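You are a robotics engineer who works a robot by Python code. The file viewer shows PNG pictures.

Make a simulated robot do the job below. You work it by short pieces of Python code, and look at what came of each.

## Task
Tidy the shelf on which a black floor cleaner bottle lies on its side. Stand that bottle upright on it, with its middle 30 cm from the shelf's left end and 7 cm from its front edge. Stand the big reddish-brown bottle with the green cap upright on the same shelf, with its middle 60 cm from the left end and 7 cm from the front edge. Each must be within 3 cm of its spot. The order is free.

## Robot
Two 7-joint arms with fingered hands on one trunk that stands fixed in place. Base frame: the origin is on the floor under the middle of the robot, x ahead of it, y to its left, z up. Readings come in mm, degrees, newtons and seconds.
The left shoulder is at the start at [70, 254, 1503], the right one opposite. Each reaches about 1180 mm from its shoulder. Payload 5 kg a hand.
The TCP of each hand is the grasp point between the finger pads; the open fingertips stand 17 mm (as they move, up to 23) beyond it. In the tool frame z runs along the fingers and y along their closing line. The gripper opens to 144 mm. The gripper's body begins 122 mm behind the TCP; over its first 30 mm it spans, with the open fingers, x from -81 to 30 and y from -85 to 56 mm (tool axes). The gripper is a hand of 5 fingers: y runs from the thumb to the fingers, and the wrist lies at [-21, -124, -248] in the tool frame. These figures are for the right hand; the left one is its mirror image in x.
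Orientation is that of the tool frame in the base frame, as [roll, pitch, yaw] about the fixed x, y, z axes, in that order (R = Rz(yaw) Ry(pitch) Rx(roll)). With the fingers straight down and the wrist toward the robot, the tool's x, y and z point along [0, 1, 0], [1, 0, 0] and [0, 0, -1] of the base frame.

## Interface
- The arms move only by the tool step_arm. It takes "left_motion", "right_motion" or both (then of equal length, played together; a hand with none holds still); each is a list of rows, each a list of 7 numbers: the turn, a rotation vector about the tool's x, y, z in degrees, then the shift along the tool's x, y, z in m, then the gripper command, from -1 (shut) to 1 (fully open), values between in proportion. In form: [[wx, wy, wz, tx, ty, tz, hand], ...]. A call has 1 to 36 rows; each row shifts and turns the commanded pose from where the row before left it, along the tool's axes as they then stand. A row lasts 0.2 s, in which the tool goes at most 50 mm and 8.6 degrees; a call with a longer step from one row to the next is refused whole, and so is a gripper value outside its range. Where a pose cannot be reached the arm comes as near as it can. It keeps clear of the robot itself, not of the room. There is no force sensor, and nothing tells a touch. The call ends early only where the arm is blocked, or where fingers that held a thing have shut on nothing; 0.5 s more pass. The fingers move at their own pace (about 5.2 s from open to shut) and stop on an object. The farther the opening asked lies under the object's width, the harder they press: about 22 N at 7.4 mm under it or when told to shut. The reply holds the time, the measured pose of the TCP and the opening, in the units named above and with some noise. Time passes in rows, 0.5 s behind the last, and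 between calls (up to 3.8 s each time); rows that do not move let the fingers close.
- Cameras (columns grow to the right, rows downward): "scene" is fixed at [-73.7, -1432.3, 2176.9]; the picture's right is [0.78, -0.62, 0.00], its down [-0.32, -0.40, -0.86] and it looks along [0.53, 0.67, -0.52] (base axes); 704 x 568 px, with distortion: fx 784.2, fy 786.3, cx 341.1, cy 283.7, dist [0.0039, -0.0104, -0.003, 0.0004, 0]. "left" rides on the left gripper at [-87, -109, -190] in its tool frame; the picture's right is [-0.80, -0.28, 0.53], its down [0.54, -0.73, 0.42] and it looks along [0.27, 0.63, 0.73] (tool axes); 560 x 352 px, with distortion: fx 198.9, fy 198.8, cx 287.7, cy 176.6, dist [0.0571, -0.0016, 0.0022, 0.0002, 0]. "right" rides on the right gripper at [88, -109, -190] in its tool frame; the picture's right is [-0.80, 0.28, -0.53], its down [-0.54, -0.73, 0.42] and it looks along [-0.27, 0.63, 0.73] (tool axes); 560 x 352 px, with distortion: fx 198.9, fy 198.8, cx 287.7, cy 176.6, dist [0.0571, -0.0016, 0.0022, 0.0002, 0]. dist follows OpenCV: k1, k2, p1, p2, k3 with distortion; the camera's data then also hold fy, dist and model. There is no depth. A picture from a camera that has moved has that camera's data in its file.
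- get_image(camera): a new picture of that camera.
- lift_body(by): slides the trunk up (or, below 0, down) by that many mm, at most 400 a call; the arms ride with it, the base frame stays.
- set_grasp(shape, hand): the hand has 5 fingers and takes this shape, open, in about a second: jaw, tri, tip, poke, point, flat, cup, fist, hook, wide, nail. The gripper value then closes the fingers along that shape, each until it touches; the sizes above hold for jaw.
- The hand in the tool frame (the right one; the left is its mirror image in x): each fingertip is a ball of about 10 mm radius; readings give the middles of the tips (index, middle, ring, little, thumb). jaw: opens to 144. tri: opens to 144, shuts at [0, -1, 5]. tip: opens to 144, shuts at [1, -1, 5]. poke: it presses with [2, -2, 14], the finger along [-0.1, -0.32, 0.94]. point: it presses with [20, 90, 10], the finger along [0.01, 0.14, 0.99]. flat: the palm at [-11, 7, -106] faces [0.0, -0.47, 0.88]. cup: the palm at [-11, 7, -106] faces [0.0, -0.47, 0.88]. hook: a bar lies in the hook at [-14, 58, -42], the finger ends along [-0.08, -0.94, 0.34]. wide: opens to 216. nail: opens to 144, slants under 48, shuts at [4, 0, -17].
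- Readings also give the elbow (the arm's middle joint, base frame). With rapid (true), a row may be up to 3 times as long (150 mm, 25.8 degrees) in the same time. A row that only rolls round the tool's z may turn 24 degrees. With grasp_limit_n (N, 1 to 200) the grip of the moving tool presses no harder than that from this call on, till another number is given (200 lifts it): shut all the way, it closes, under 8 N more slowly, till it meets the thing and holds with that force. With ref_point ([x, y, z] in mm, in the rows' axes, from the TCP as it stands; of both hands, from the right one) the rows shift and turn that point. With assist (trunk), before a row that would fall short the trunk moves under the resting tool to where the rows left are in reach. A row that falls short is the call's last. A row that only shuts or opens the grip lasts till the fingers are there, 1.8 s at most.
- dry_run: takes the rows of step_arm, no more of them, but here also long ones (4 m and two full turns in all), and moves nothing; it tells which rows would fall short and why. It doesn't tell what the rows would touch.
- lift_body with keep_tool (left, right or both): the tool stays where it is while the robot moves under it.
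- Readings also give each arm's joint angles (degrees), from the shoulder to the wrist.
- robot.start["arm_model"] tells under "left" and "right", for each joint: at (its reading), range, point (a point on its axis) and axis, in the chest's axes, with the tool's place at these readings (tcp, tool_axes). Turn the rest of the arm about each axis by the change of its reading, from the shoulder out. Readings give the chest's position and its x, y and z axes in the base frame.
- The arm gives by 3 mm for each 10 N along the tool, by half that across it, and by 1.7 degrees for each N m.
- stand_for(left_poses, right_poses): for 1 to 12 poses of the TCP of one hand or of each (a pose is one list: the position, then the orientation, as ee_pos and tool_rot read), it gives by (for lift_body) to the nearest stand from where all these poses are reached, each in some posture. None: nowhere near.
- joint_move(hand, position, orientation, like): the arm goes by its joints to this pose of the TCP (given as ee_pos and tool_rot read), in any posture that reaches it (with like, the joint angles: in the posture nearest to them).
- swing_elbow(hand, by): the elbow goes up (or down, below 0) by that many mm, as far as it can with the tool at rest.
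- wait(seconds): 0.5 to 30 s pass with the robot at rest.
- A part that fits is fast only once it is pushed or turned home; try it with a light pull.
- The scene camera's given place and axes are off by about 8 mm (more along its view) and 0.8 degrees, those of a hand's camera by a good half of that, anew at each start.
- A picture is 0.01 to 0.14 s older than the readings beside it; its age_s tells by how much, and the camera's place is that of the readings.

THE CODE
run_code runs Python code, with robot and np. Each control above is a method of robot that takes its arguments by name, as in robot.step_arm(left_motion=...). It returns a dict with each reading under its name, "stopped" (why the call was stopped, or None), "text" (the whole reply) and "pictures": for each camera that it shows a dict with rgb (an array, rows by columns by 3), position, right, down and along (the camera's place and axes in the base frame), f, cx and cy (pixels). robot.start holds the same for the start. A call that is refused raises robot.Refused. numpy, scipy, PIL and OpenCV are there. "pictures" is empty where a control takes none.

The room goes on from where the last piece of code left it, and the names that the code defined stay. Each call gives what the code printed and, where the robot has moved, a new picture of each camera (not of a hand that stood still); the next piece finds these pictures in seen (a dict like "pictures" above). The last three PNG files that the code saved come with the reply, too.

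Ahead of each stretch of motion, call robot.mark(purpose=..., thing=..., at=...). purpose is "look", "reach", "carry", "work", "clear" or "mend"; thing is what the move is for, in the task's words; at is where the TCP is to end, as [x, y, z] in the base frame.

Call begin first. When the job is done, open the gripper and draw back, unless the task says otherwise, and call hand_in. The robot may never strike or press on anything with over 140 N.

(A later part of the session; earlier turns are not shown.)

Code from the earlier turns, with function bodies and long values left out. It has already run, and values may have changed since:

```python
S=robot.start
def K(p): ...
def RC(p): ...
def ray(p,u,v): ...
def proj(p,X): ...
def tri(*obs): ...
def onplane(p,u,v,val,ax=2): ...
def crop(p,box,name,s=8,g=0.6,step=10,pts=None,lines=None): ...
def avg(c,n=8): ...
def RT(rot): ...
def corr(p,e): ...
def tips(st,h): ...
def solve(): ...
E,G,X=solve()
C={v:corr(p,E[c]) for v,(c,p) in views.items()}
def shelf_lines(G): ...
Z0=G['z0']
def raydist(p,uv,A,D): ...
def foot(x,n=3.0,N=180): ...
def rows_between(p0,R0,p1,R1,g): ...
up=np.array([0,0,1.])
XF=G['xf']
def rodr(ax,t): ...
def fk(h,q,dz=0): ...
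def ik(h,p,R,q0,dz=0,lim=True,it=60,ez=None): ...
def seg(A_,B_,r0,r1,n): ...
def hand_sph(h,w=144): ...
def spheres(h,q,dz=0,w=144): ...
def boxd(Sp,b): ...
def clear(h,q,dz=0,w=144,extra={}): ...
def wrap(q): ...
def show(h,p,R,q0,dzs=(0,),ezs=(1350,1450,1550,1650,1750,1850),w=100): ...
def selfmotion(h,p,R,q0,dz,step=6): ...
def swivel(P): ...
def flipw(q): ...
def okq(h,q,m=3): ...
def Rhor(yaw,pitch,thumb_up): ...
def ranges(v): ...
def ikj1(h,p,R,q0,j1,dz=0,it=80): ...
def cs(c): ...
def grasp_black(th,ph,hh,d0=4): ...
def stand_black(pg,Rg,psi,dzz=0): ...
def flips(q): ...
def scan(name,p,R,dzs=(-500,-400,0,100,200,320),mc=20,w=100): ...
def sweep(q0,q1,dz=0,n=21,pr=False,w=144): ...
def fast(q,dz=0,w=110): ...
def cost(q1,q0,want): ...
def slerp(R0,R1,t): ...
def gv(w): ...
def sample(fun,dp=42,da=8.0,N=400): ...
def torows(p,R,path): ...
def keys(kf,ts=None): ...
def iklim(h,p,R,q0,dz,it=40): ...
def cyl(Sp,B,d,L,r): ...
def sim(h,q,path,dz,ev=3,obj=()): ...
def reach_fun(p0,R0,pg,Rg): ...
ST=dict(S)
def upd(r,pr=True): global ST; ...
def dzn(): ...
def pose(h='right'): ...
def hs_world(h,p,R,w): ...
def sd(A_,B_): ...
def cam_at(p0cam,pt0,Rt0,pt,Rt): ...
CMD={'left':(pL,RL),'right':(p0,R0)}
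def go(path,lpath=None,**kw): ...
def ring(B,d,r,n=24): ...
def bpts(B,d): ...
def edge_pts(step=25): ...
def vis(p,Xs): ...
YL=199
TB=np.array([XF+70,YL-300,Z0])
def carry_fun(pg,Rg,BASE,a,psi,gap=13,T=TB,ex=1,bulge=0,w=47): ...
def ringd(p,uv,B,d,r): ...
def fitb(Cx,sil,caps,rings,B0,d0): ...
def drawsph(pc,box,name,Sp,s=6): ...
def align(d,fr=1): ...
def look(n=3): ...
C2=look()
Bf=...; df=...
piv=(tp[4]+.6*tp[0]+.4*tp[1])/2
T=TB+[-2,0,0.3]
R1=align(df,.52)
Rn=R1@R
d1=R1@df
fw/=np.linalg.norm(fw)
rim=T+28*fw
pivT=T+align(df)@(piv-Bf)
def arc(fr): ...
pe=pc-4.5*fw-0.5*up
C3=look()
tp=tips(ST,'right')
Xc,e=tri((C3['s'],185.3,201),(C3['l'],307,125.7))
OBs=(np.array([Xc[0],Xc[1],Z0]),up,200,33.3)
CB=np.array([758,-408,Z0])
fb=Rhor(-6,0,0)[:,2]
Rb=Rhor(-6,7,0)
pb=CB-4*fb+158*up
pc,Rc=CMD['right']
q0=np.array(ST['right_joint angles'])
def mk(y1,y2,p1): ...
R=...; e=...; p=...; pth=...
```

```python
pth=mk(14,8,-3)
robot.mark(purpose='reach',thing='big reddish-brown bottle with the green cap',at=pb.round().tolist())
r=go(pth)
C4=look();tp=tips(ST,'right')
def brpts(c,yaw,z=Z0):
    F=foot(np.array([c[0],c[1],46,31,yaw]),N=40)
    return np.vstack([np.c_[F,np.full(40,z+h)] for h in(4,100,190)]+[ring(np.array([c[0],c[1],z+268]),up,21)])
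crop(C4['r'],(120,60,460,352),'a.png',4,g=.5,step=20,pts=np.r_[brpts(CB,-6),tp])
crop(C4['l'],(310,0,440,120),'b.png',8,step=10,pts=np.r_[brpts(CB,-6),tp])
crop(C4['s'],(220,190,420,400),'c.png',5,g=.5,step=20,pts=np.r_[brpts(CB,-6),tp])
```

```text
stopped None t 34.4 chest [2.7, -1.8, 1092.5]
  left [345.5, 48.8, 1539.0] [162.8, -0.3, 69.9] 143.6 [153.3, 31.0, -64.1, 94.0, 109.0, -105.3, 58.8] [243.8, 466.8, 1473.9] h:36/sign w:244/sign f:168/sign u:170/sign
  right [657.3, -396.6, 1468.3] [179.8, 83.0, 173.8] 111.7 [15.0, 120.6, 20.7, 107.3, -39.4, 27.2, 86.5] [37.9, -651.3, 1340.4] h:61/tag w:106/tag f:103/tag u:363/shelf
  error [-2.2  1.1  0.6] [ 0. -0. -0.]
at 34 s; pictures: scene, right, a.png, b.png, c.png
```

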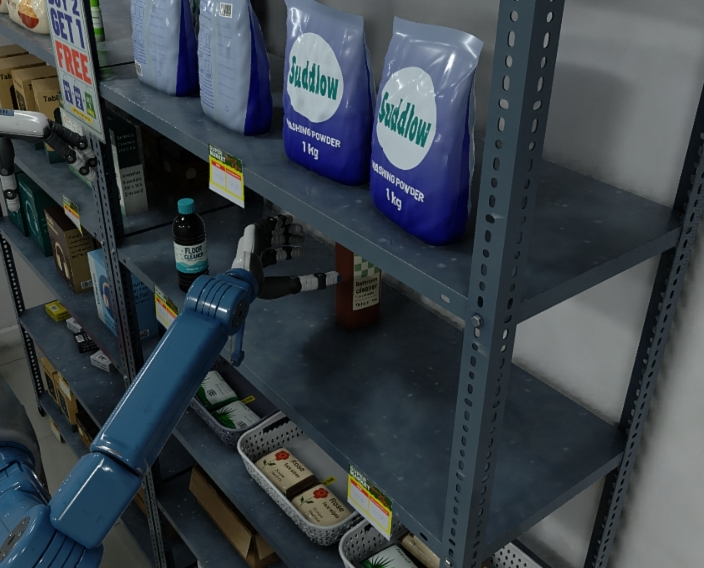

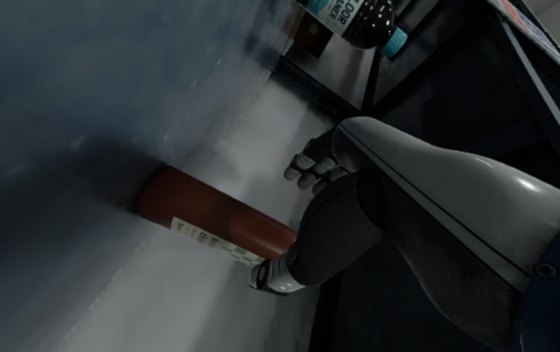

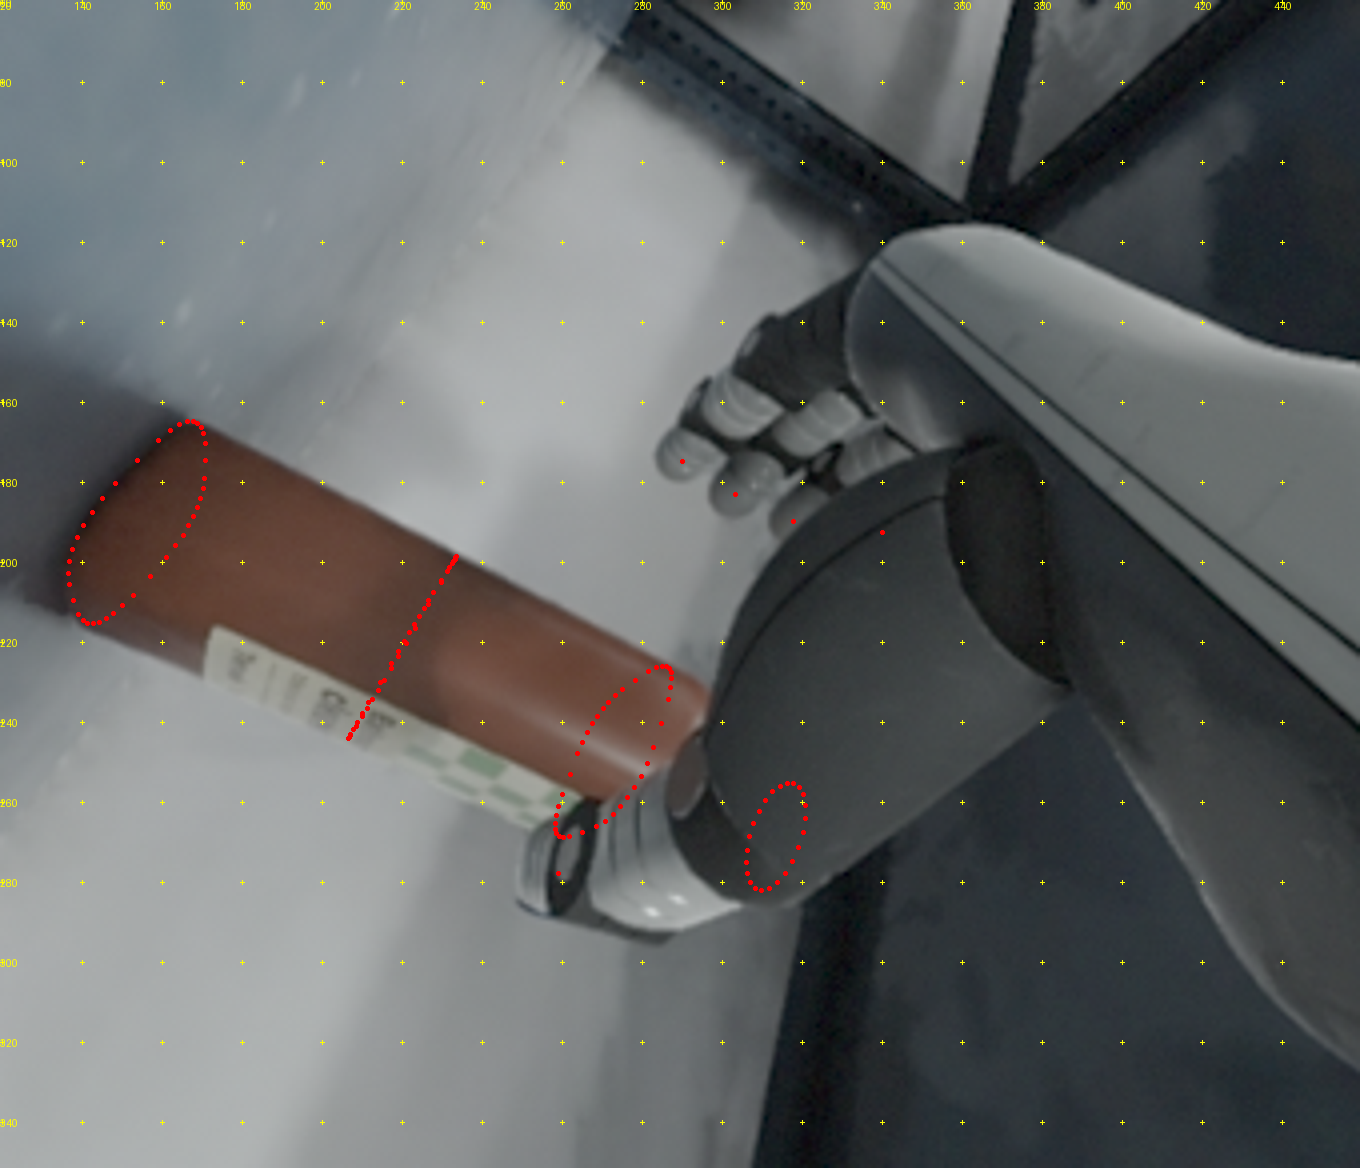

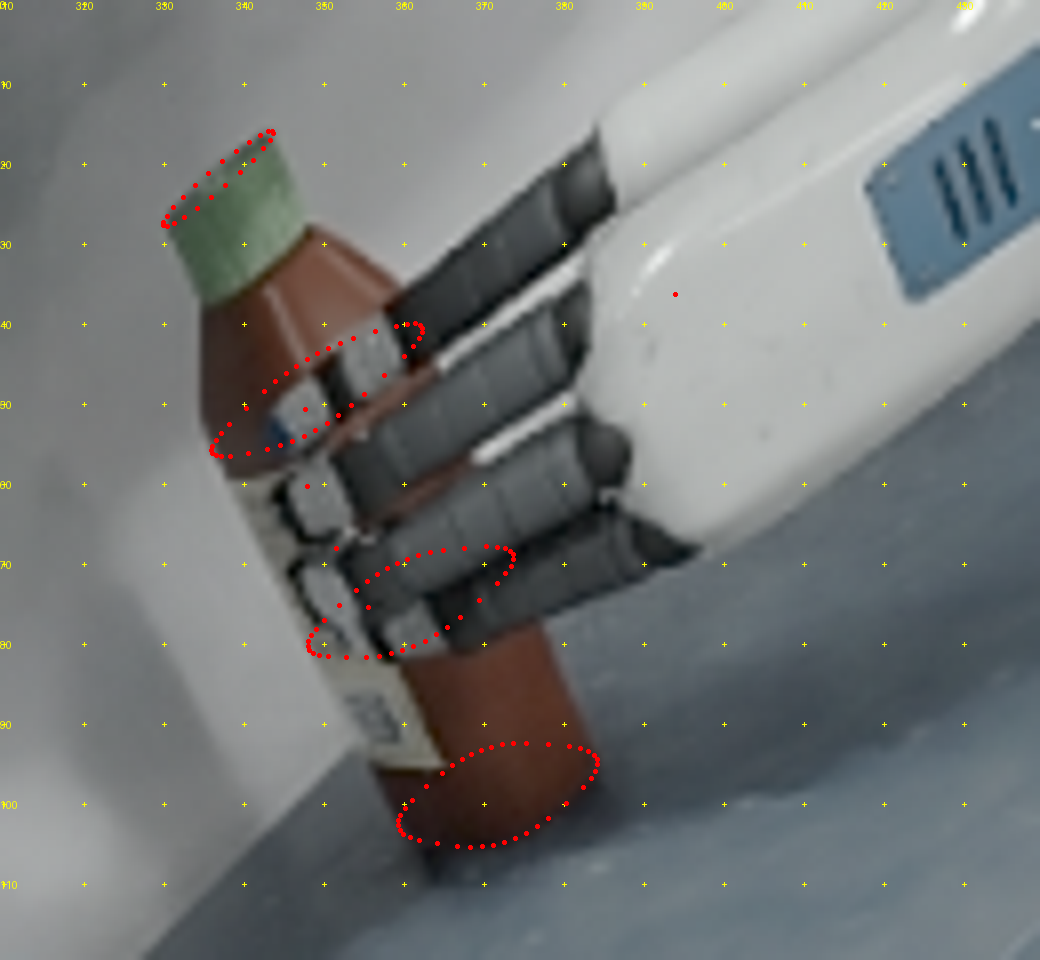

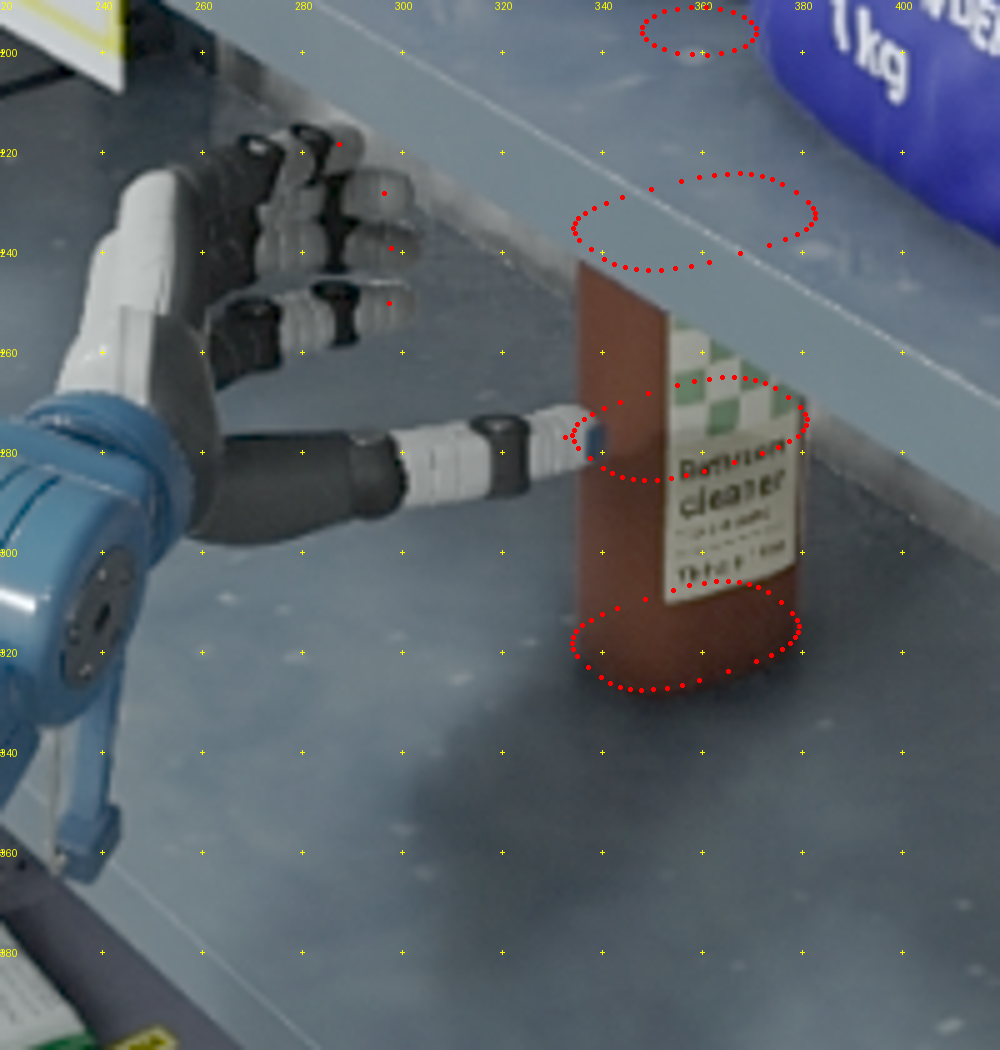

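```python
c1,e1=tri((C4['s'],352.5,310.3),(C4['r'],173,215.7));print(c1,e1)
c2=onplane(C4['s'],378.5,302,c1[2]);c3=onplane(C['l'],401.3,51.5,c1[2]);c4=onplane(C['l'],389.5,43,c1[2]);c3b=onplane(C4['l'],365.3,95.3,c1[2]);c4b=onplane(C4['l'],355.5,94.5,c1[2])
print(c2,c3,c4,c3b,c4b)
for u,v in((c1,c2),(c3,c4),(c3b,c4b),(c1,c3),(c2,c4)): print(np.degrees(np.arctan2((v-u)[1],(v-u)[0])),np.linalg.norm(v-u))
print((c1+c2+c3+c4)/4,tri((C4['l'],336.7,21.5),(C['r'],364.5,93)))
```

```text
[ 724.6 -434.7 1356.2] [1.3, 1.3]
[ 783.3 -443.7 1356.2] [ 732.6 -374.6 1356.2] [ 784.4 -379.1 1356.2] [ 731.5 -375.8 1356.2] [ 784.3 -380.5 1356.2]
-8.790079436017079 59.41365775816805
-4.977983568475649 51.966523906434126
-5.092482614700617 52.99458572353196
82.40912906453585 60.584341198315144
89.06225016668077 64.63206658801516
[ 756.2 -408.  1356.2] (array([ 758. , -408.9, 1578. ]), [0.4, 0.4])
at 34 s; pictures: none, as the robot has not moved
```

```python
CB=np.array([757.7,-408.5,Z0]);pb=CB-3.5*fb+154*up
pth=sample(keys([(*CMD['right'],112),(pb-30*fb,Rb,104),(pb,Rb,90)],[0,.68,1]),dp=lambda t:26 if t<.68 else 16)
r=go(pth)
if r and r['stopped'] is None and np.linalg.norm(pose()[0]-pb)<5:
    r=go([(pb,Rb,42),(pb,Rb,42)]);print(ST['right_fingertips'])
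C5=look();tp=tips(ST,'right');print(tp-CB)
crop(C5['r'],(80,60,420,320),'a.png',4,g=.5,step=20,pts=np.r_[brpts(CB,-6),tp])
crop(C5['l'],(310,0,440,120),'b.png',8,step=10,pts=np.r_[brpts(CB,-6),tp])
crop(C5['s'],(260,190,420,350),'c.png',6,g=.5,step=20,pts=np.r_[brpts(CB,-6),tp])
```

```text
stopped None t 36.6 chest [3.2, -1.9, 1092.2]
  left [345.4, 48.7, 1539.0] [162.8, -0.3, 69.9] 143.6 [153.3, 31.0, -64.0, 93.9, 109.0, -105.3, 58.8] [244.6, 465.0, 1476.1] h:36/sign w:244/sign f:168/sign u:170/sign
  right [752.6, -407.9, 1463.8] [179.8, 83.0, 173.8] 89.3 [-3.0, 122.4, 31.4, 97.0, -34.9, 25.6, 77.6] [112.9, -638.5, 1357.8] h:67/shelf w:68/tag f:83/tag u:304/shelf
  error [-1.6  0.2  0.1] [ 0. -0. -0.]
stopped None t 38.4 chest [3.1, -1.0, 1091.8]
  left [345.6, 48.8, 1538.9] [162.8, -0.3, 69.9] 143.6 [153.3, 30.9, -64.0, 93.9, 109.0, -105.3, 58.8] [244.6, 465.0, 1476.1] h:37/sign w:244/sign f:168/sign u:169/sign
  right [753.0, -408.1, 1463.7] [-178.8, 82.9, 175.1] 56.3 [-3.1, 122.4, 31.4, 96.9, -34.9, 25.7, 77.5] [112.9, -638.5, 1357.8] h:66/shelf w:69/tag f:84/tag u:303/shelf
  error [-1.2  0.   0. ] [-0.1  0.1 -0.1]
[[8.3, 38.0, 6.2], [-16.2, 38.1, 5.8], [-38.8, 38.8, 1.0], [-61.1, 34.1, -16.8], [-0.4, -43.3, 4.0]]
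[[  4.4  37.6 144.9]
 [  7.1  37.5 169.3]
 [  5.2  38.5 192.3]
 [-10.1  35.4 216.6]
 [ -5.3 -43.1 154. ]]
at 38 s; pictures: scene, right, a.png, b.png, c.png
```

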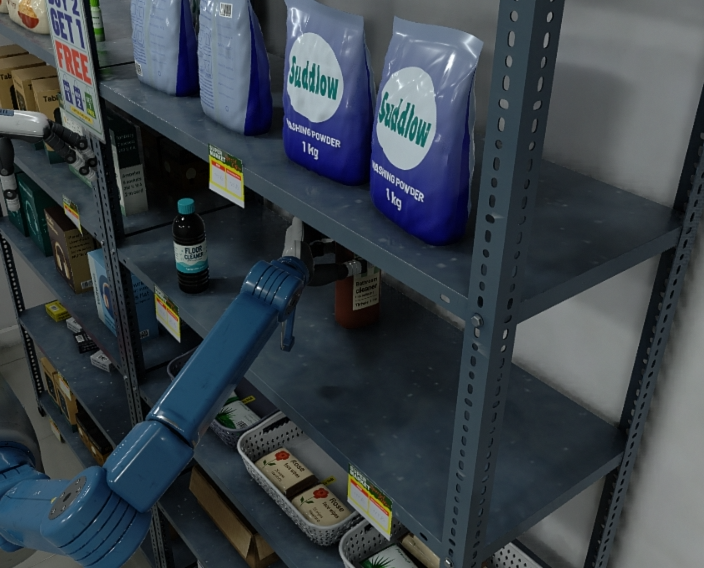

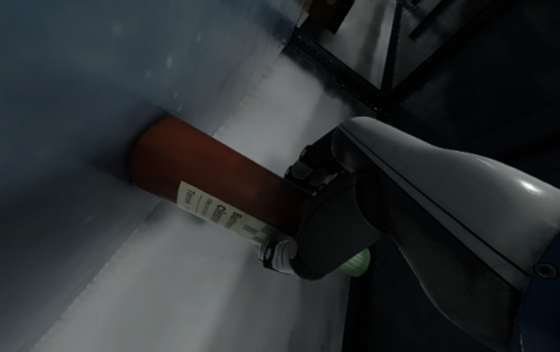

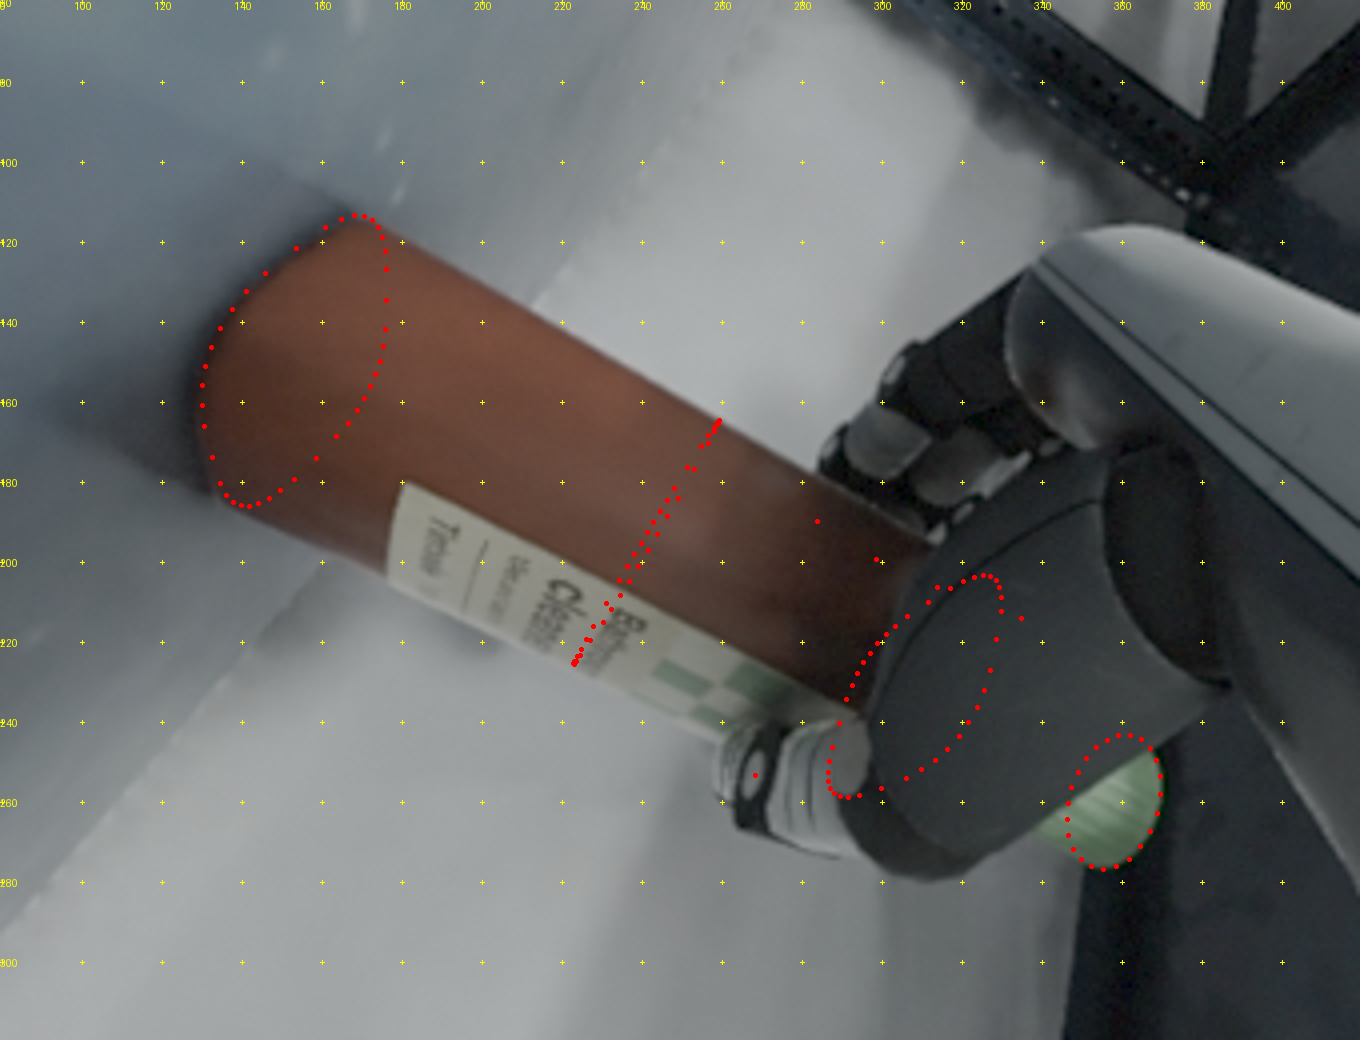

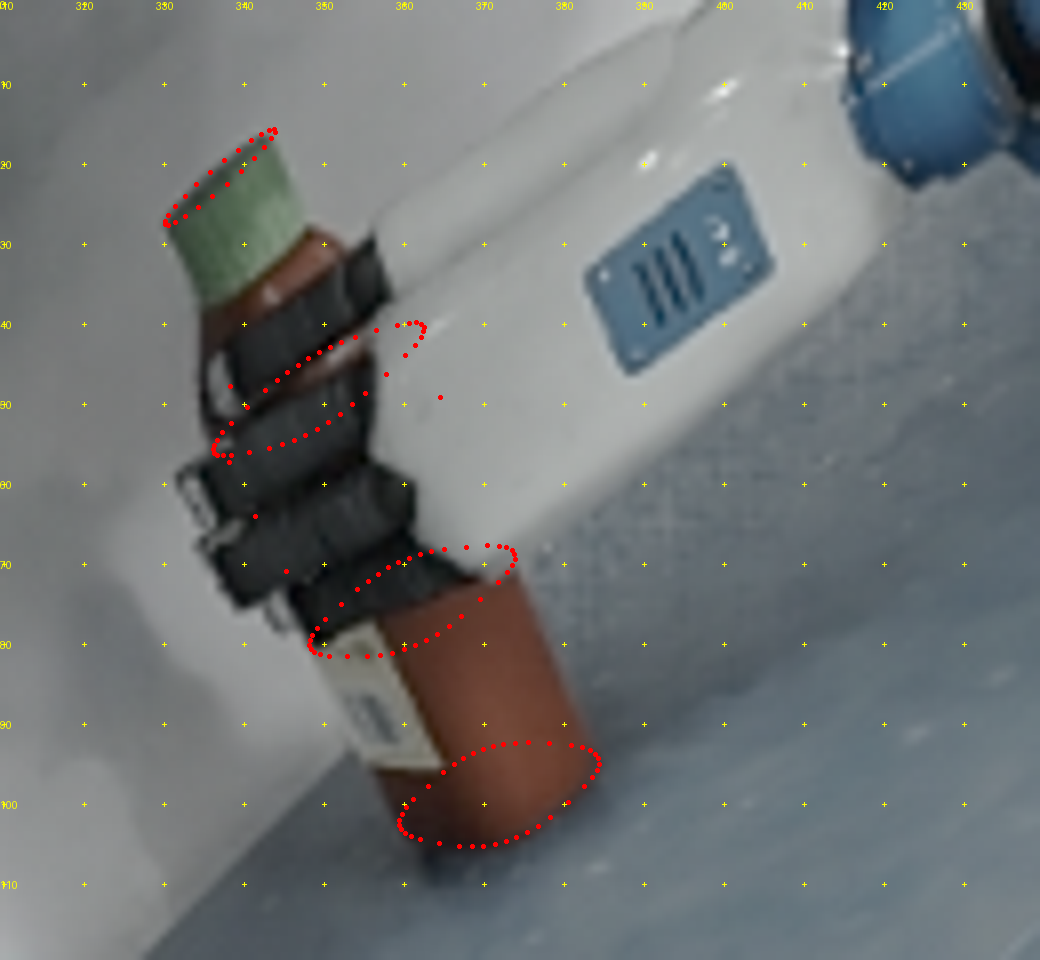

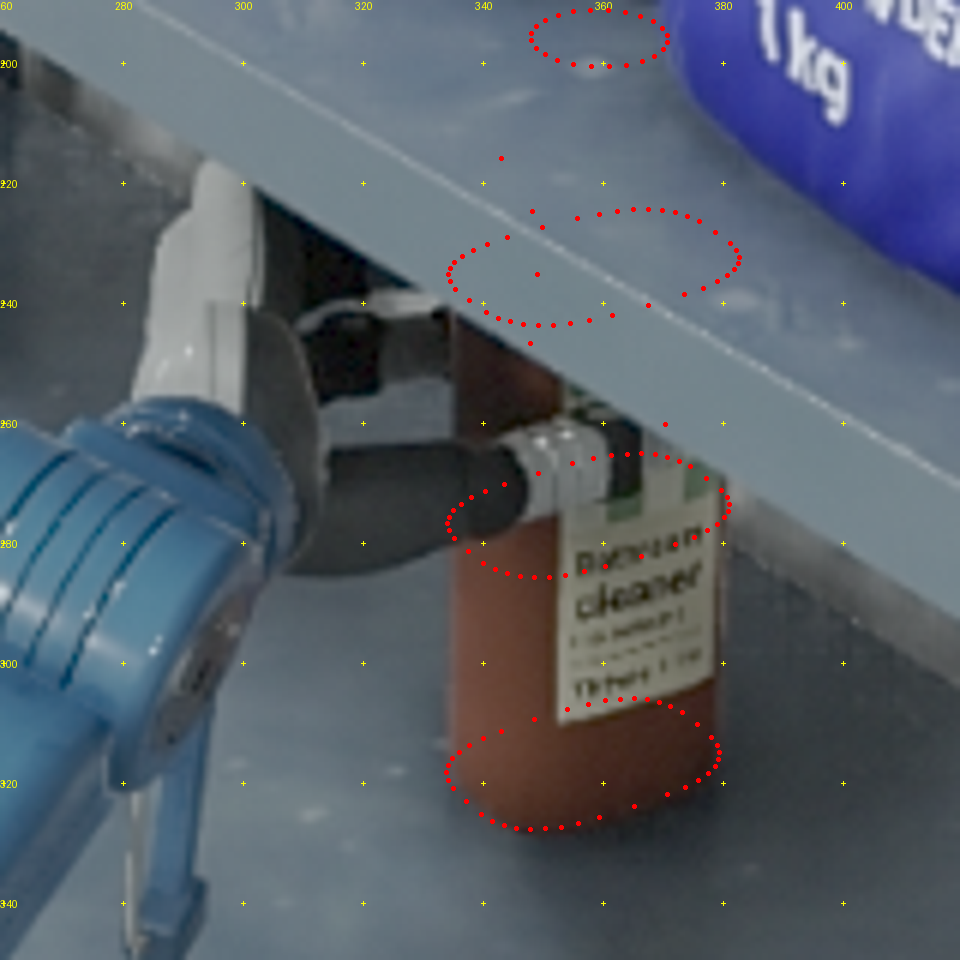

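```python
TR_=np.array([XF+70,YL-600,Z0]);pm,Rm=pose();Rz=rodr(up,np.radians(6))
brt=(brpts(CB,-6)-pm)@Rm;cbt=Rm.T@(CB-pm)
pe=TR_+Rz@(pm-CB);Re=Rz@Rb
robot.mark(purpose='carry',thing='big reddish-brown bottle with the green cap',at=pe.round().tolist())
ss=[0,0.01,.06,.15,.28,.43,.58,.73,.86,.95,1];zz=[6,13,17,18,18,18,18,17,15,13,11]
pth=[(pb+(pe-pb)*s+z*up,slerp(Rb,Re,s),42) for s,z in zip(ss,zz)]
sim('right',np.array(ST['right_joint angles']),pth,dzn(),3,[OBs])
r=go(pth);print(ST['right_fingertips'])
C6=look();tp=tips(ST,'right');p,R=pose();bp=brt@R.T+p;print(p+R@cbt)
crop(C6['r'],(80,60,420,320),'a.png',4,g=.5,step=20,pts=np.r_[bp,tp])
crop(C6['l'],(370,0,500,130),'b.png',8,step=10,pts=np.r_[bp,tp])
crop(C6['s'],(200,190,360,390),'c.png',6,g=.5,step=20,pts=np.r_[bp,tp])
```

```text
3 [ 743 -408 1481] [ -2 123  32  96 -34  27  78] [ 114 -641 1359] h:74/tag w:56/tag f:70/tag u:308/shelf [216] 
6 [ 670 -405 1482] [  9 118  27 103 -37  31  82] [  66 -661 1329] h:54/tag w:90/tag f:93/tag u:349/shelf [195] 
9 [ 587 -402 1479] [ 24 113  21 109 -40  38  87] [  25 -683 1281] h:58/tag w:153/tag f:150/tag u:369/tag0 [187] 
11 [ 559 -401 1475] [ 30 111  19 111 -42  40  89] [  16 -691 1261] h:67/tag w:173/tag f:172/tag u:369/tag0 [189] 
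stopped None t 41.7 chest [2.5, -2.1, 1092.0]
  left [344.9, 49.0, 1539.3] [162.9, -0.3, 70.0] 143.6 [153.3, 31.0, -64.0, 93.9, 109.0, -105.3, 58.7] [244.9, 467.9, 1470.8] h:36/sign w:244/sign f:168/sign u:170/sign
  right [558.5, -400.0, 1475.7] [-178.1, 83.0, -178.3] 55.7 [29.6, 110.7, 19.6, 111.5, -42.1, 40.8, 89.7] [12.5, -689.1, 1263.8] h:65/tag w:173/tag f:173/tag u:369/tag0
  error [-0.9  1.1  1. ] [-0.2 -0.  -0.2]
[[8.3, 38.0, 6.2], [-15.7, 37.6, 6.9], [-38.4, 36.7, -0.2], [-61.1, 34.1, -16.8], [1.4, -42.5, 4.0]]
[ 563.5 -400.1 1321.7]
at 42 s; pictures: scene, right, a.png, b.png, c.png
```

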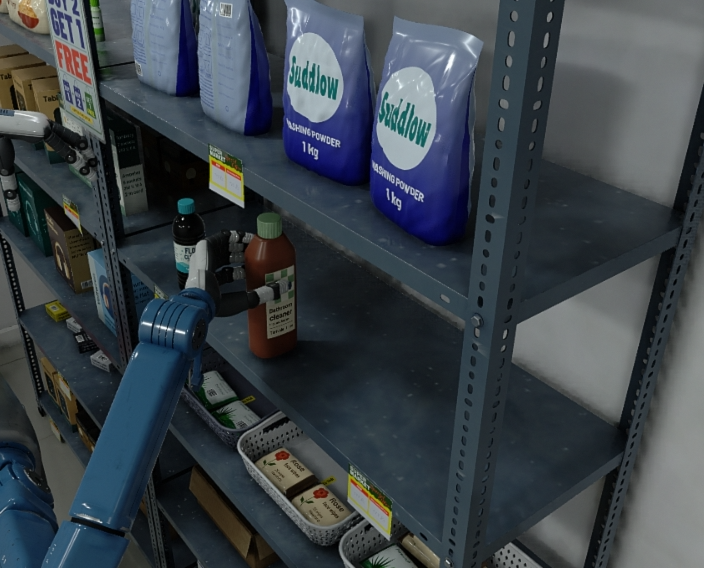

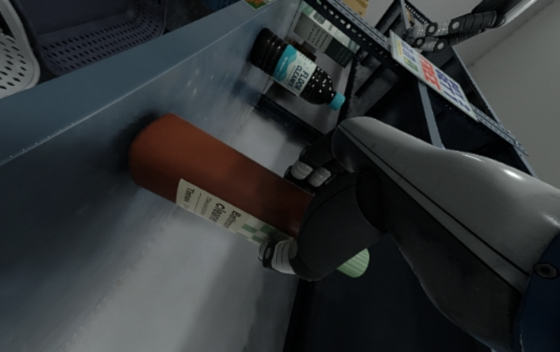

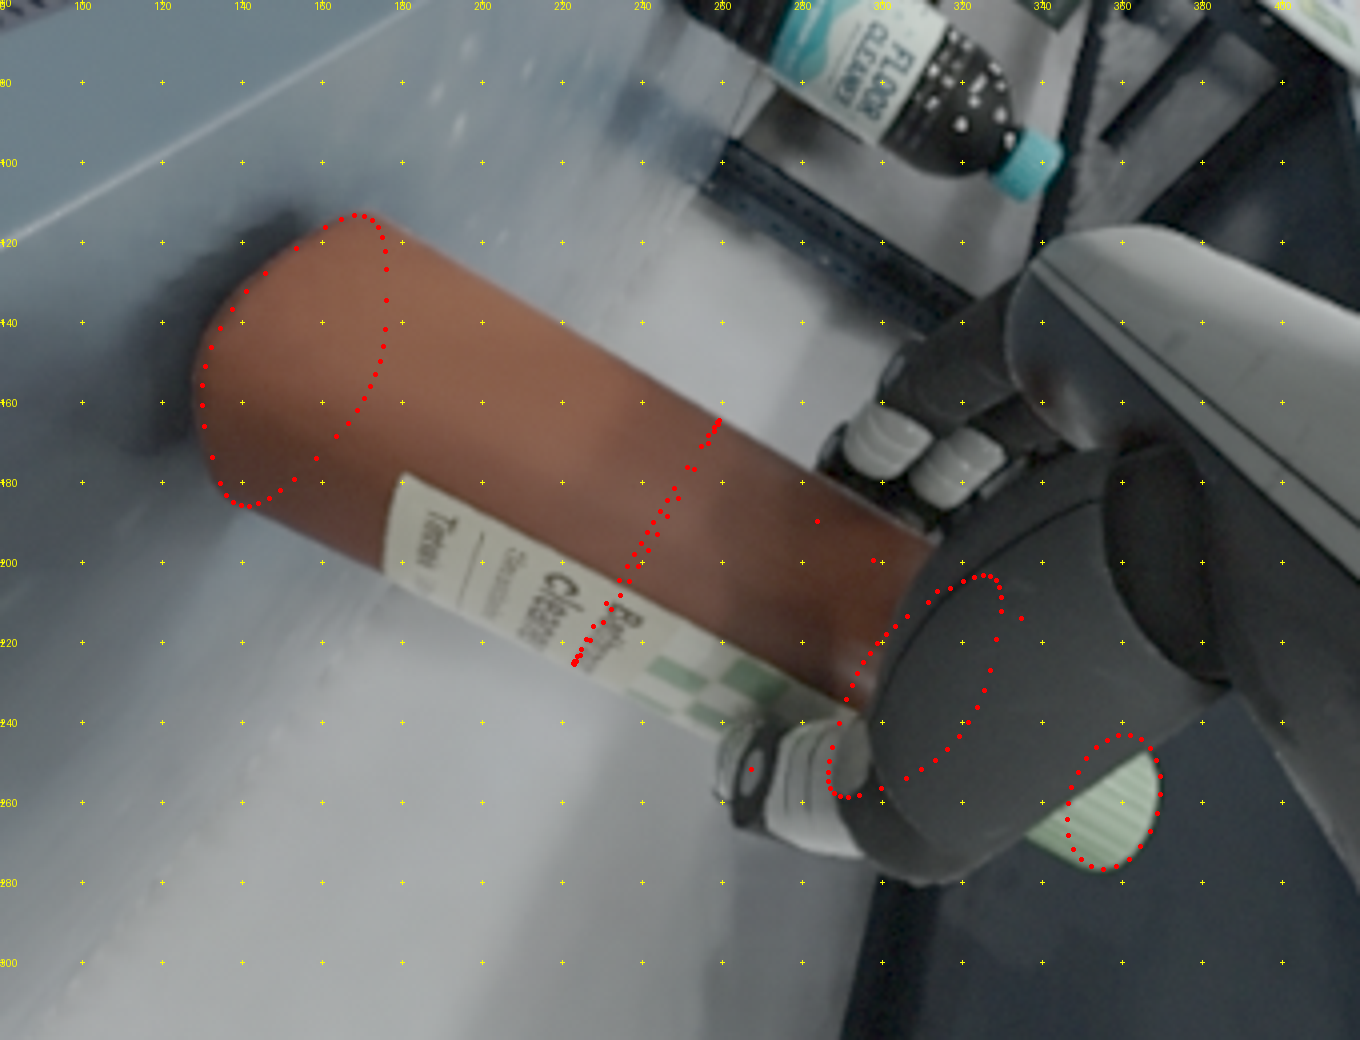

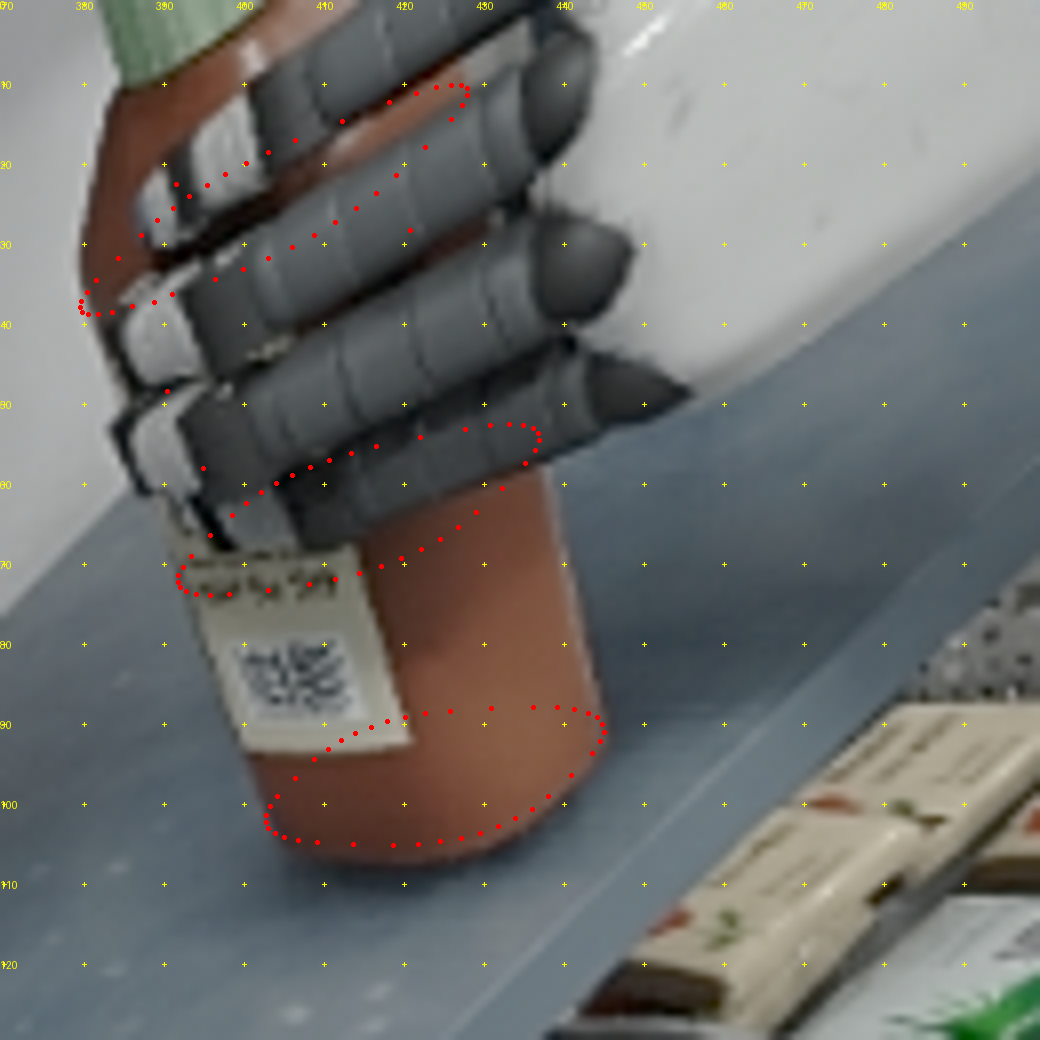

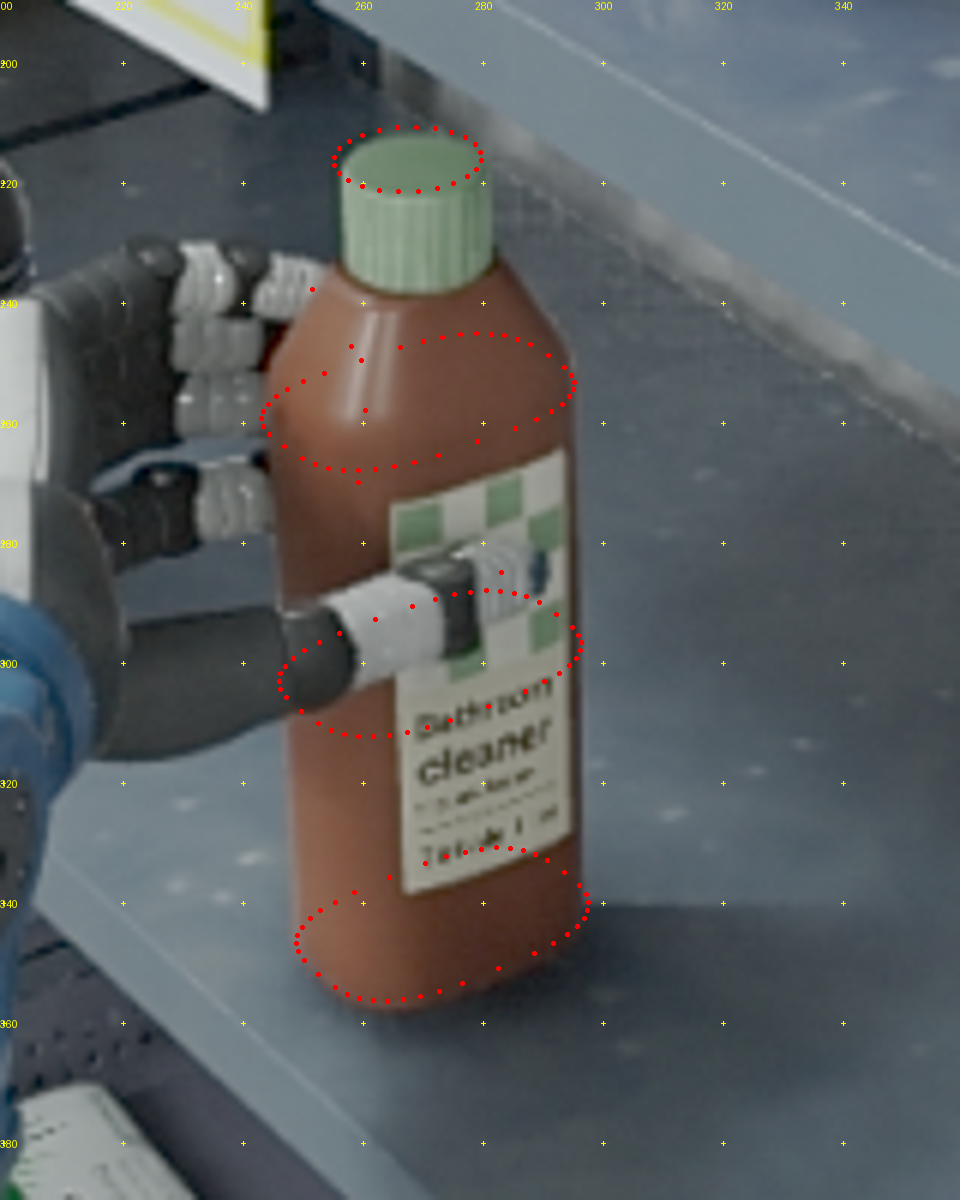

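```python
pd=pe+[1.5,0,0]
r=go([(pd+5*up,Re,42),(pd+1.5*up,Re,42),(pd-0.5*up,Re,42)])
if r and r['stopped'] is None:
    pout=pd+[-135,0,5]
    robot.mark(purpose='clear',thing='big reddish-brown bottle with the green cap',at=pout.round().tolist())
    pth=[(pd-0.5*up,Re,106)]+[(pd+(pout-pd)*s,Re,144) for s in(.1,.27,.48,.7,.88,1)]
    r=go(pth)
C7=look(4)
both=np.r_[brpts(TR_,0),bpts(TB,up)]
crop(C7['r'],(60,0,460,330),'a.png',3,g=.5,step=20,pts=vis(C7['r'],np.r_[both,edge_pts()]))
crop(C7['l'],(270,0,500,220),'b.png',5,step=10,pts=vis(C7['l'],np.r_[both,edge_pts()]))
crop(C7['s'],(110,180,340,390),'c.png',6,g=.5,step=10,pts=np.r_[both,edge_pts()])
```

```text
stopped None t 42.7 chest [2.2, -1.8, 1092.1]
  left [344.5, 49.5, 1539.3] [162.9, -0.3, 69.9] 143.6 [153.3, 31.0, -64.0, 94.0, 109.0, -105.3, 58.8] [244.9, 467.9, 1470.8] h:37/sign w:244/sign f:168/sign u:170/sign
  right [558.8, -400.9, 1465.5] [-179.0, 83.1, -179.1] 55.7 [30.9, 109.6, 18.0, 112.8, -43.5, 40.3, 90.2] [12.6, -692.7, 1250.5] h:76/tag w:178/tag f:178/tag u:369/tag0
  error [-2.1  0.2  2.3] [-0.1 -0.1 -0.1]
stopped None t 46.5 chest [1.8, -1.1, 1093.3]
  left [345.0, 49.1, 1539.2] [162.9, -0.3, 69.9] 143.6 [153.2, 31.0, -64.1, 94.0, 108.9, -105.2, 58.7] [245.9, 469.0, 1473.0] h:35/sign w:243/sign f:167/sign u:169/sign
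  right [425.6, -399.0, 1468.9] [-178.1, 83.1, -178.3] 136.0 [59.4, 102.3, 8.9, 119.3, -49.8, 56.0, 104.7] [0.3, -711.1, 1177.2] h:110/tag w:282/tag f:290/tag u:369/tag0
  error [-0.3  2.1  0.2] [-0.2 -0.1 -0.2]
at 48 s; pictures: scene, right, a.png, b.png, c.png
```

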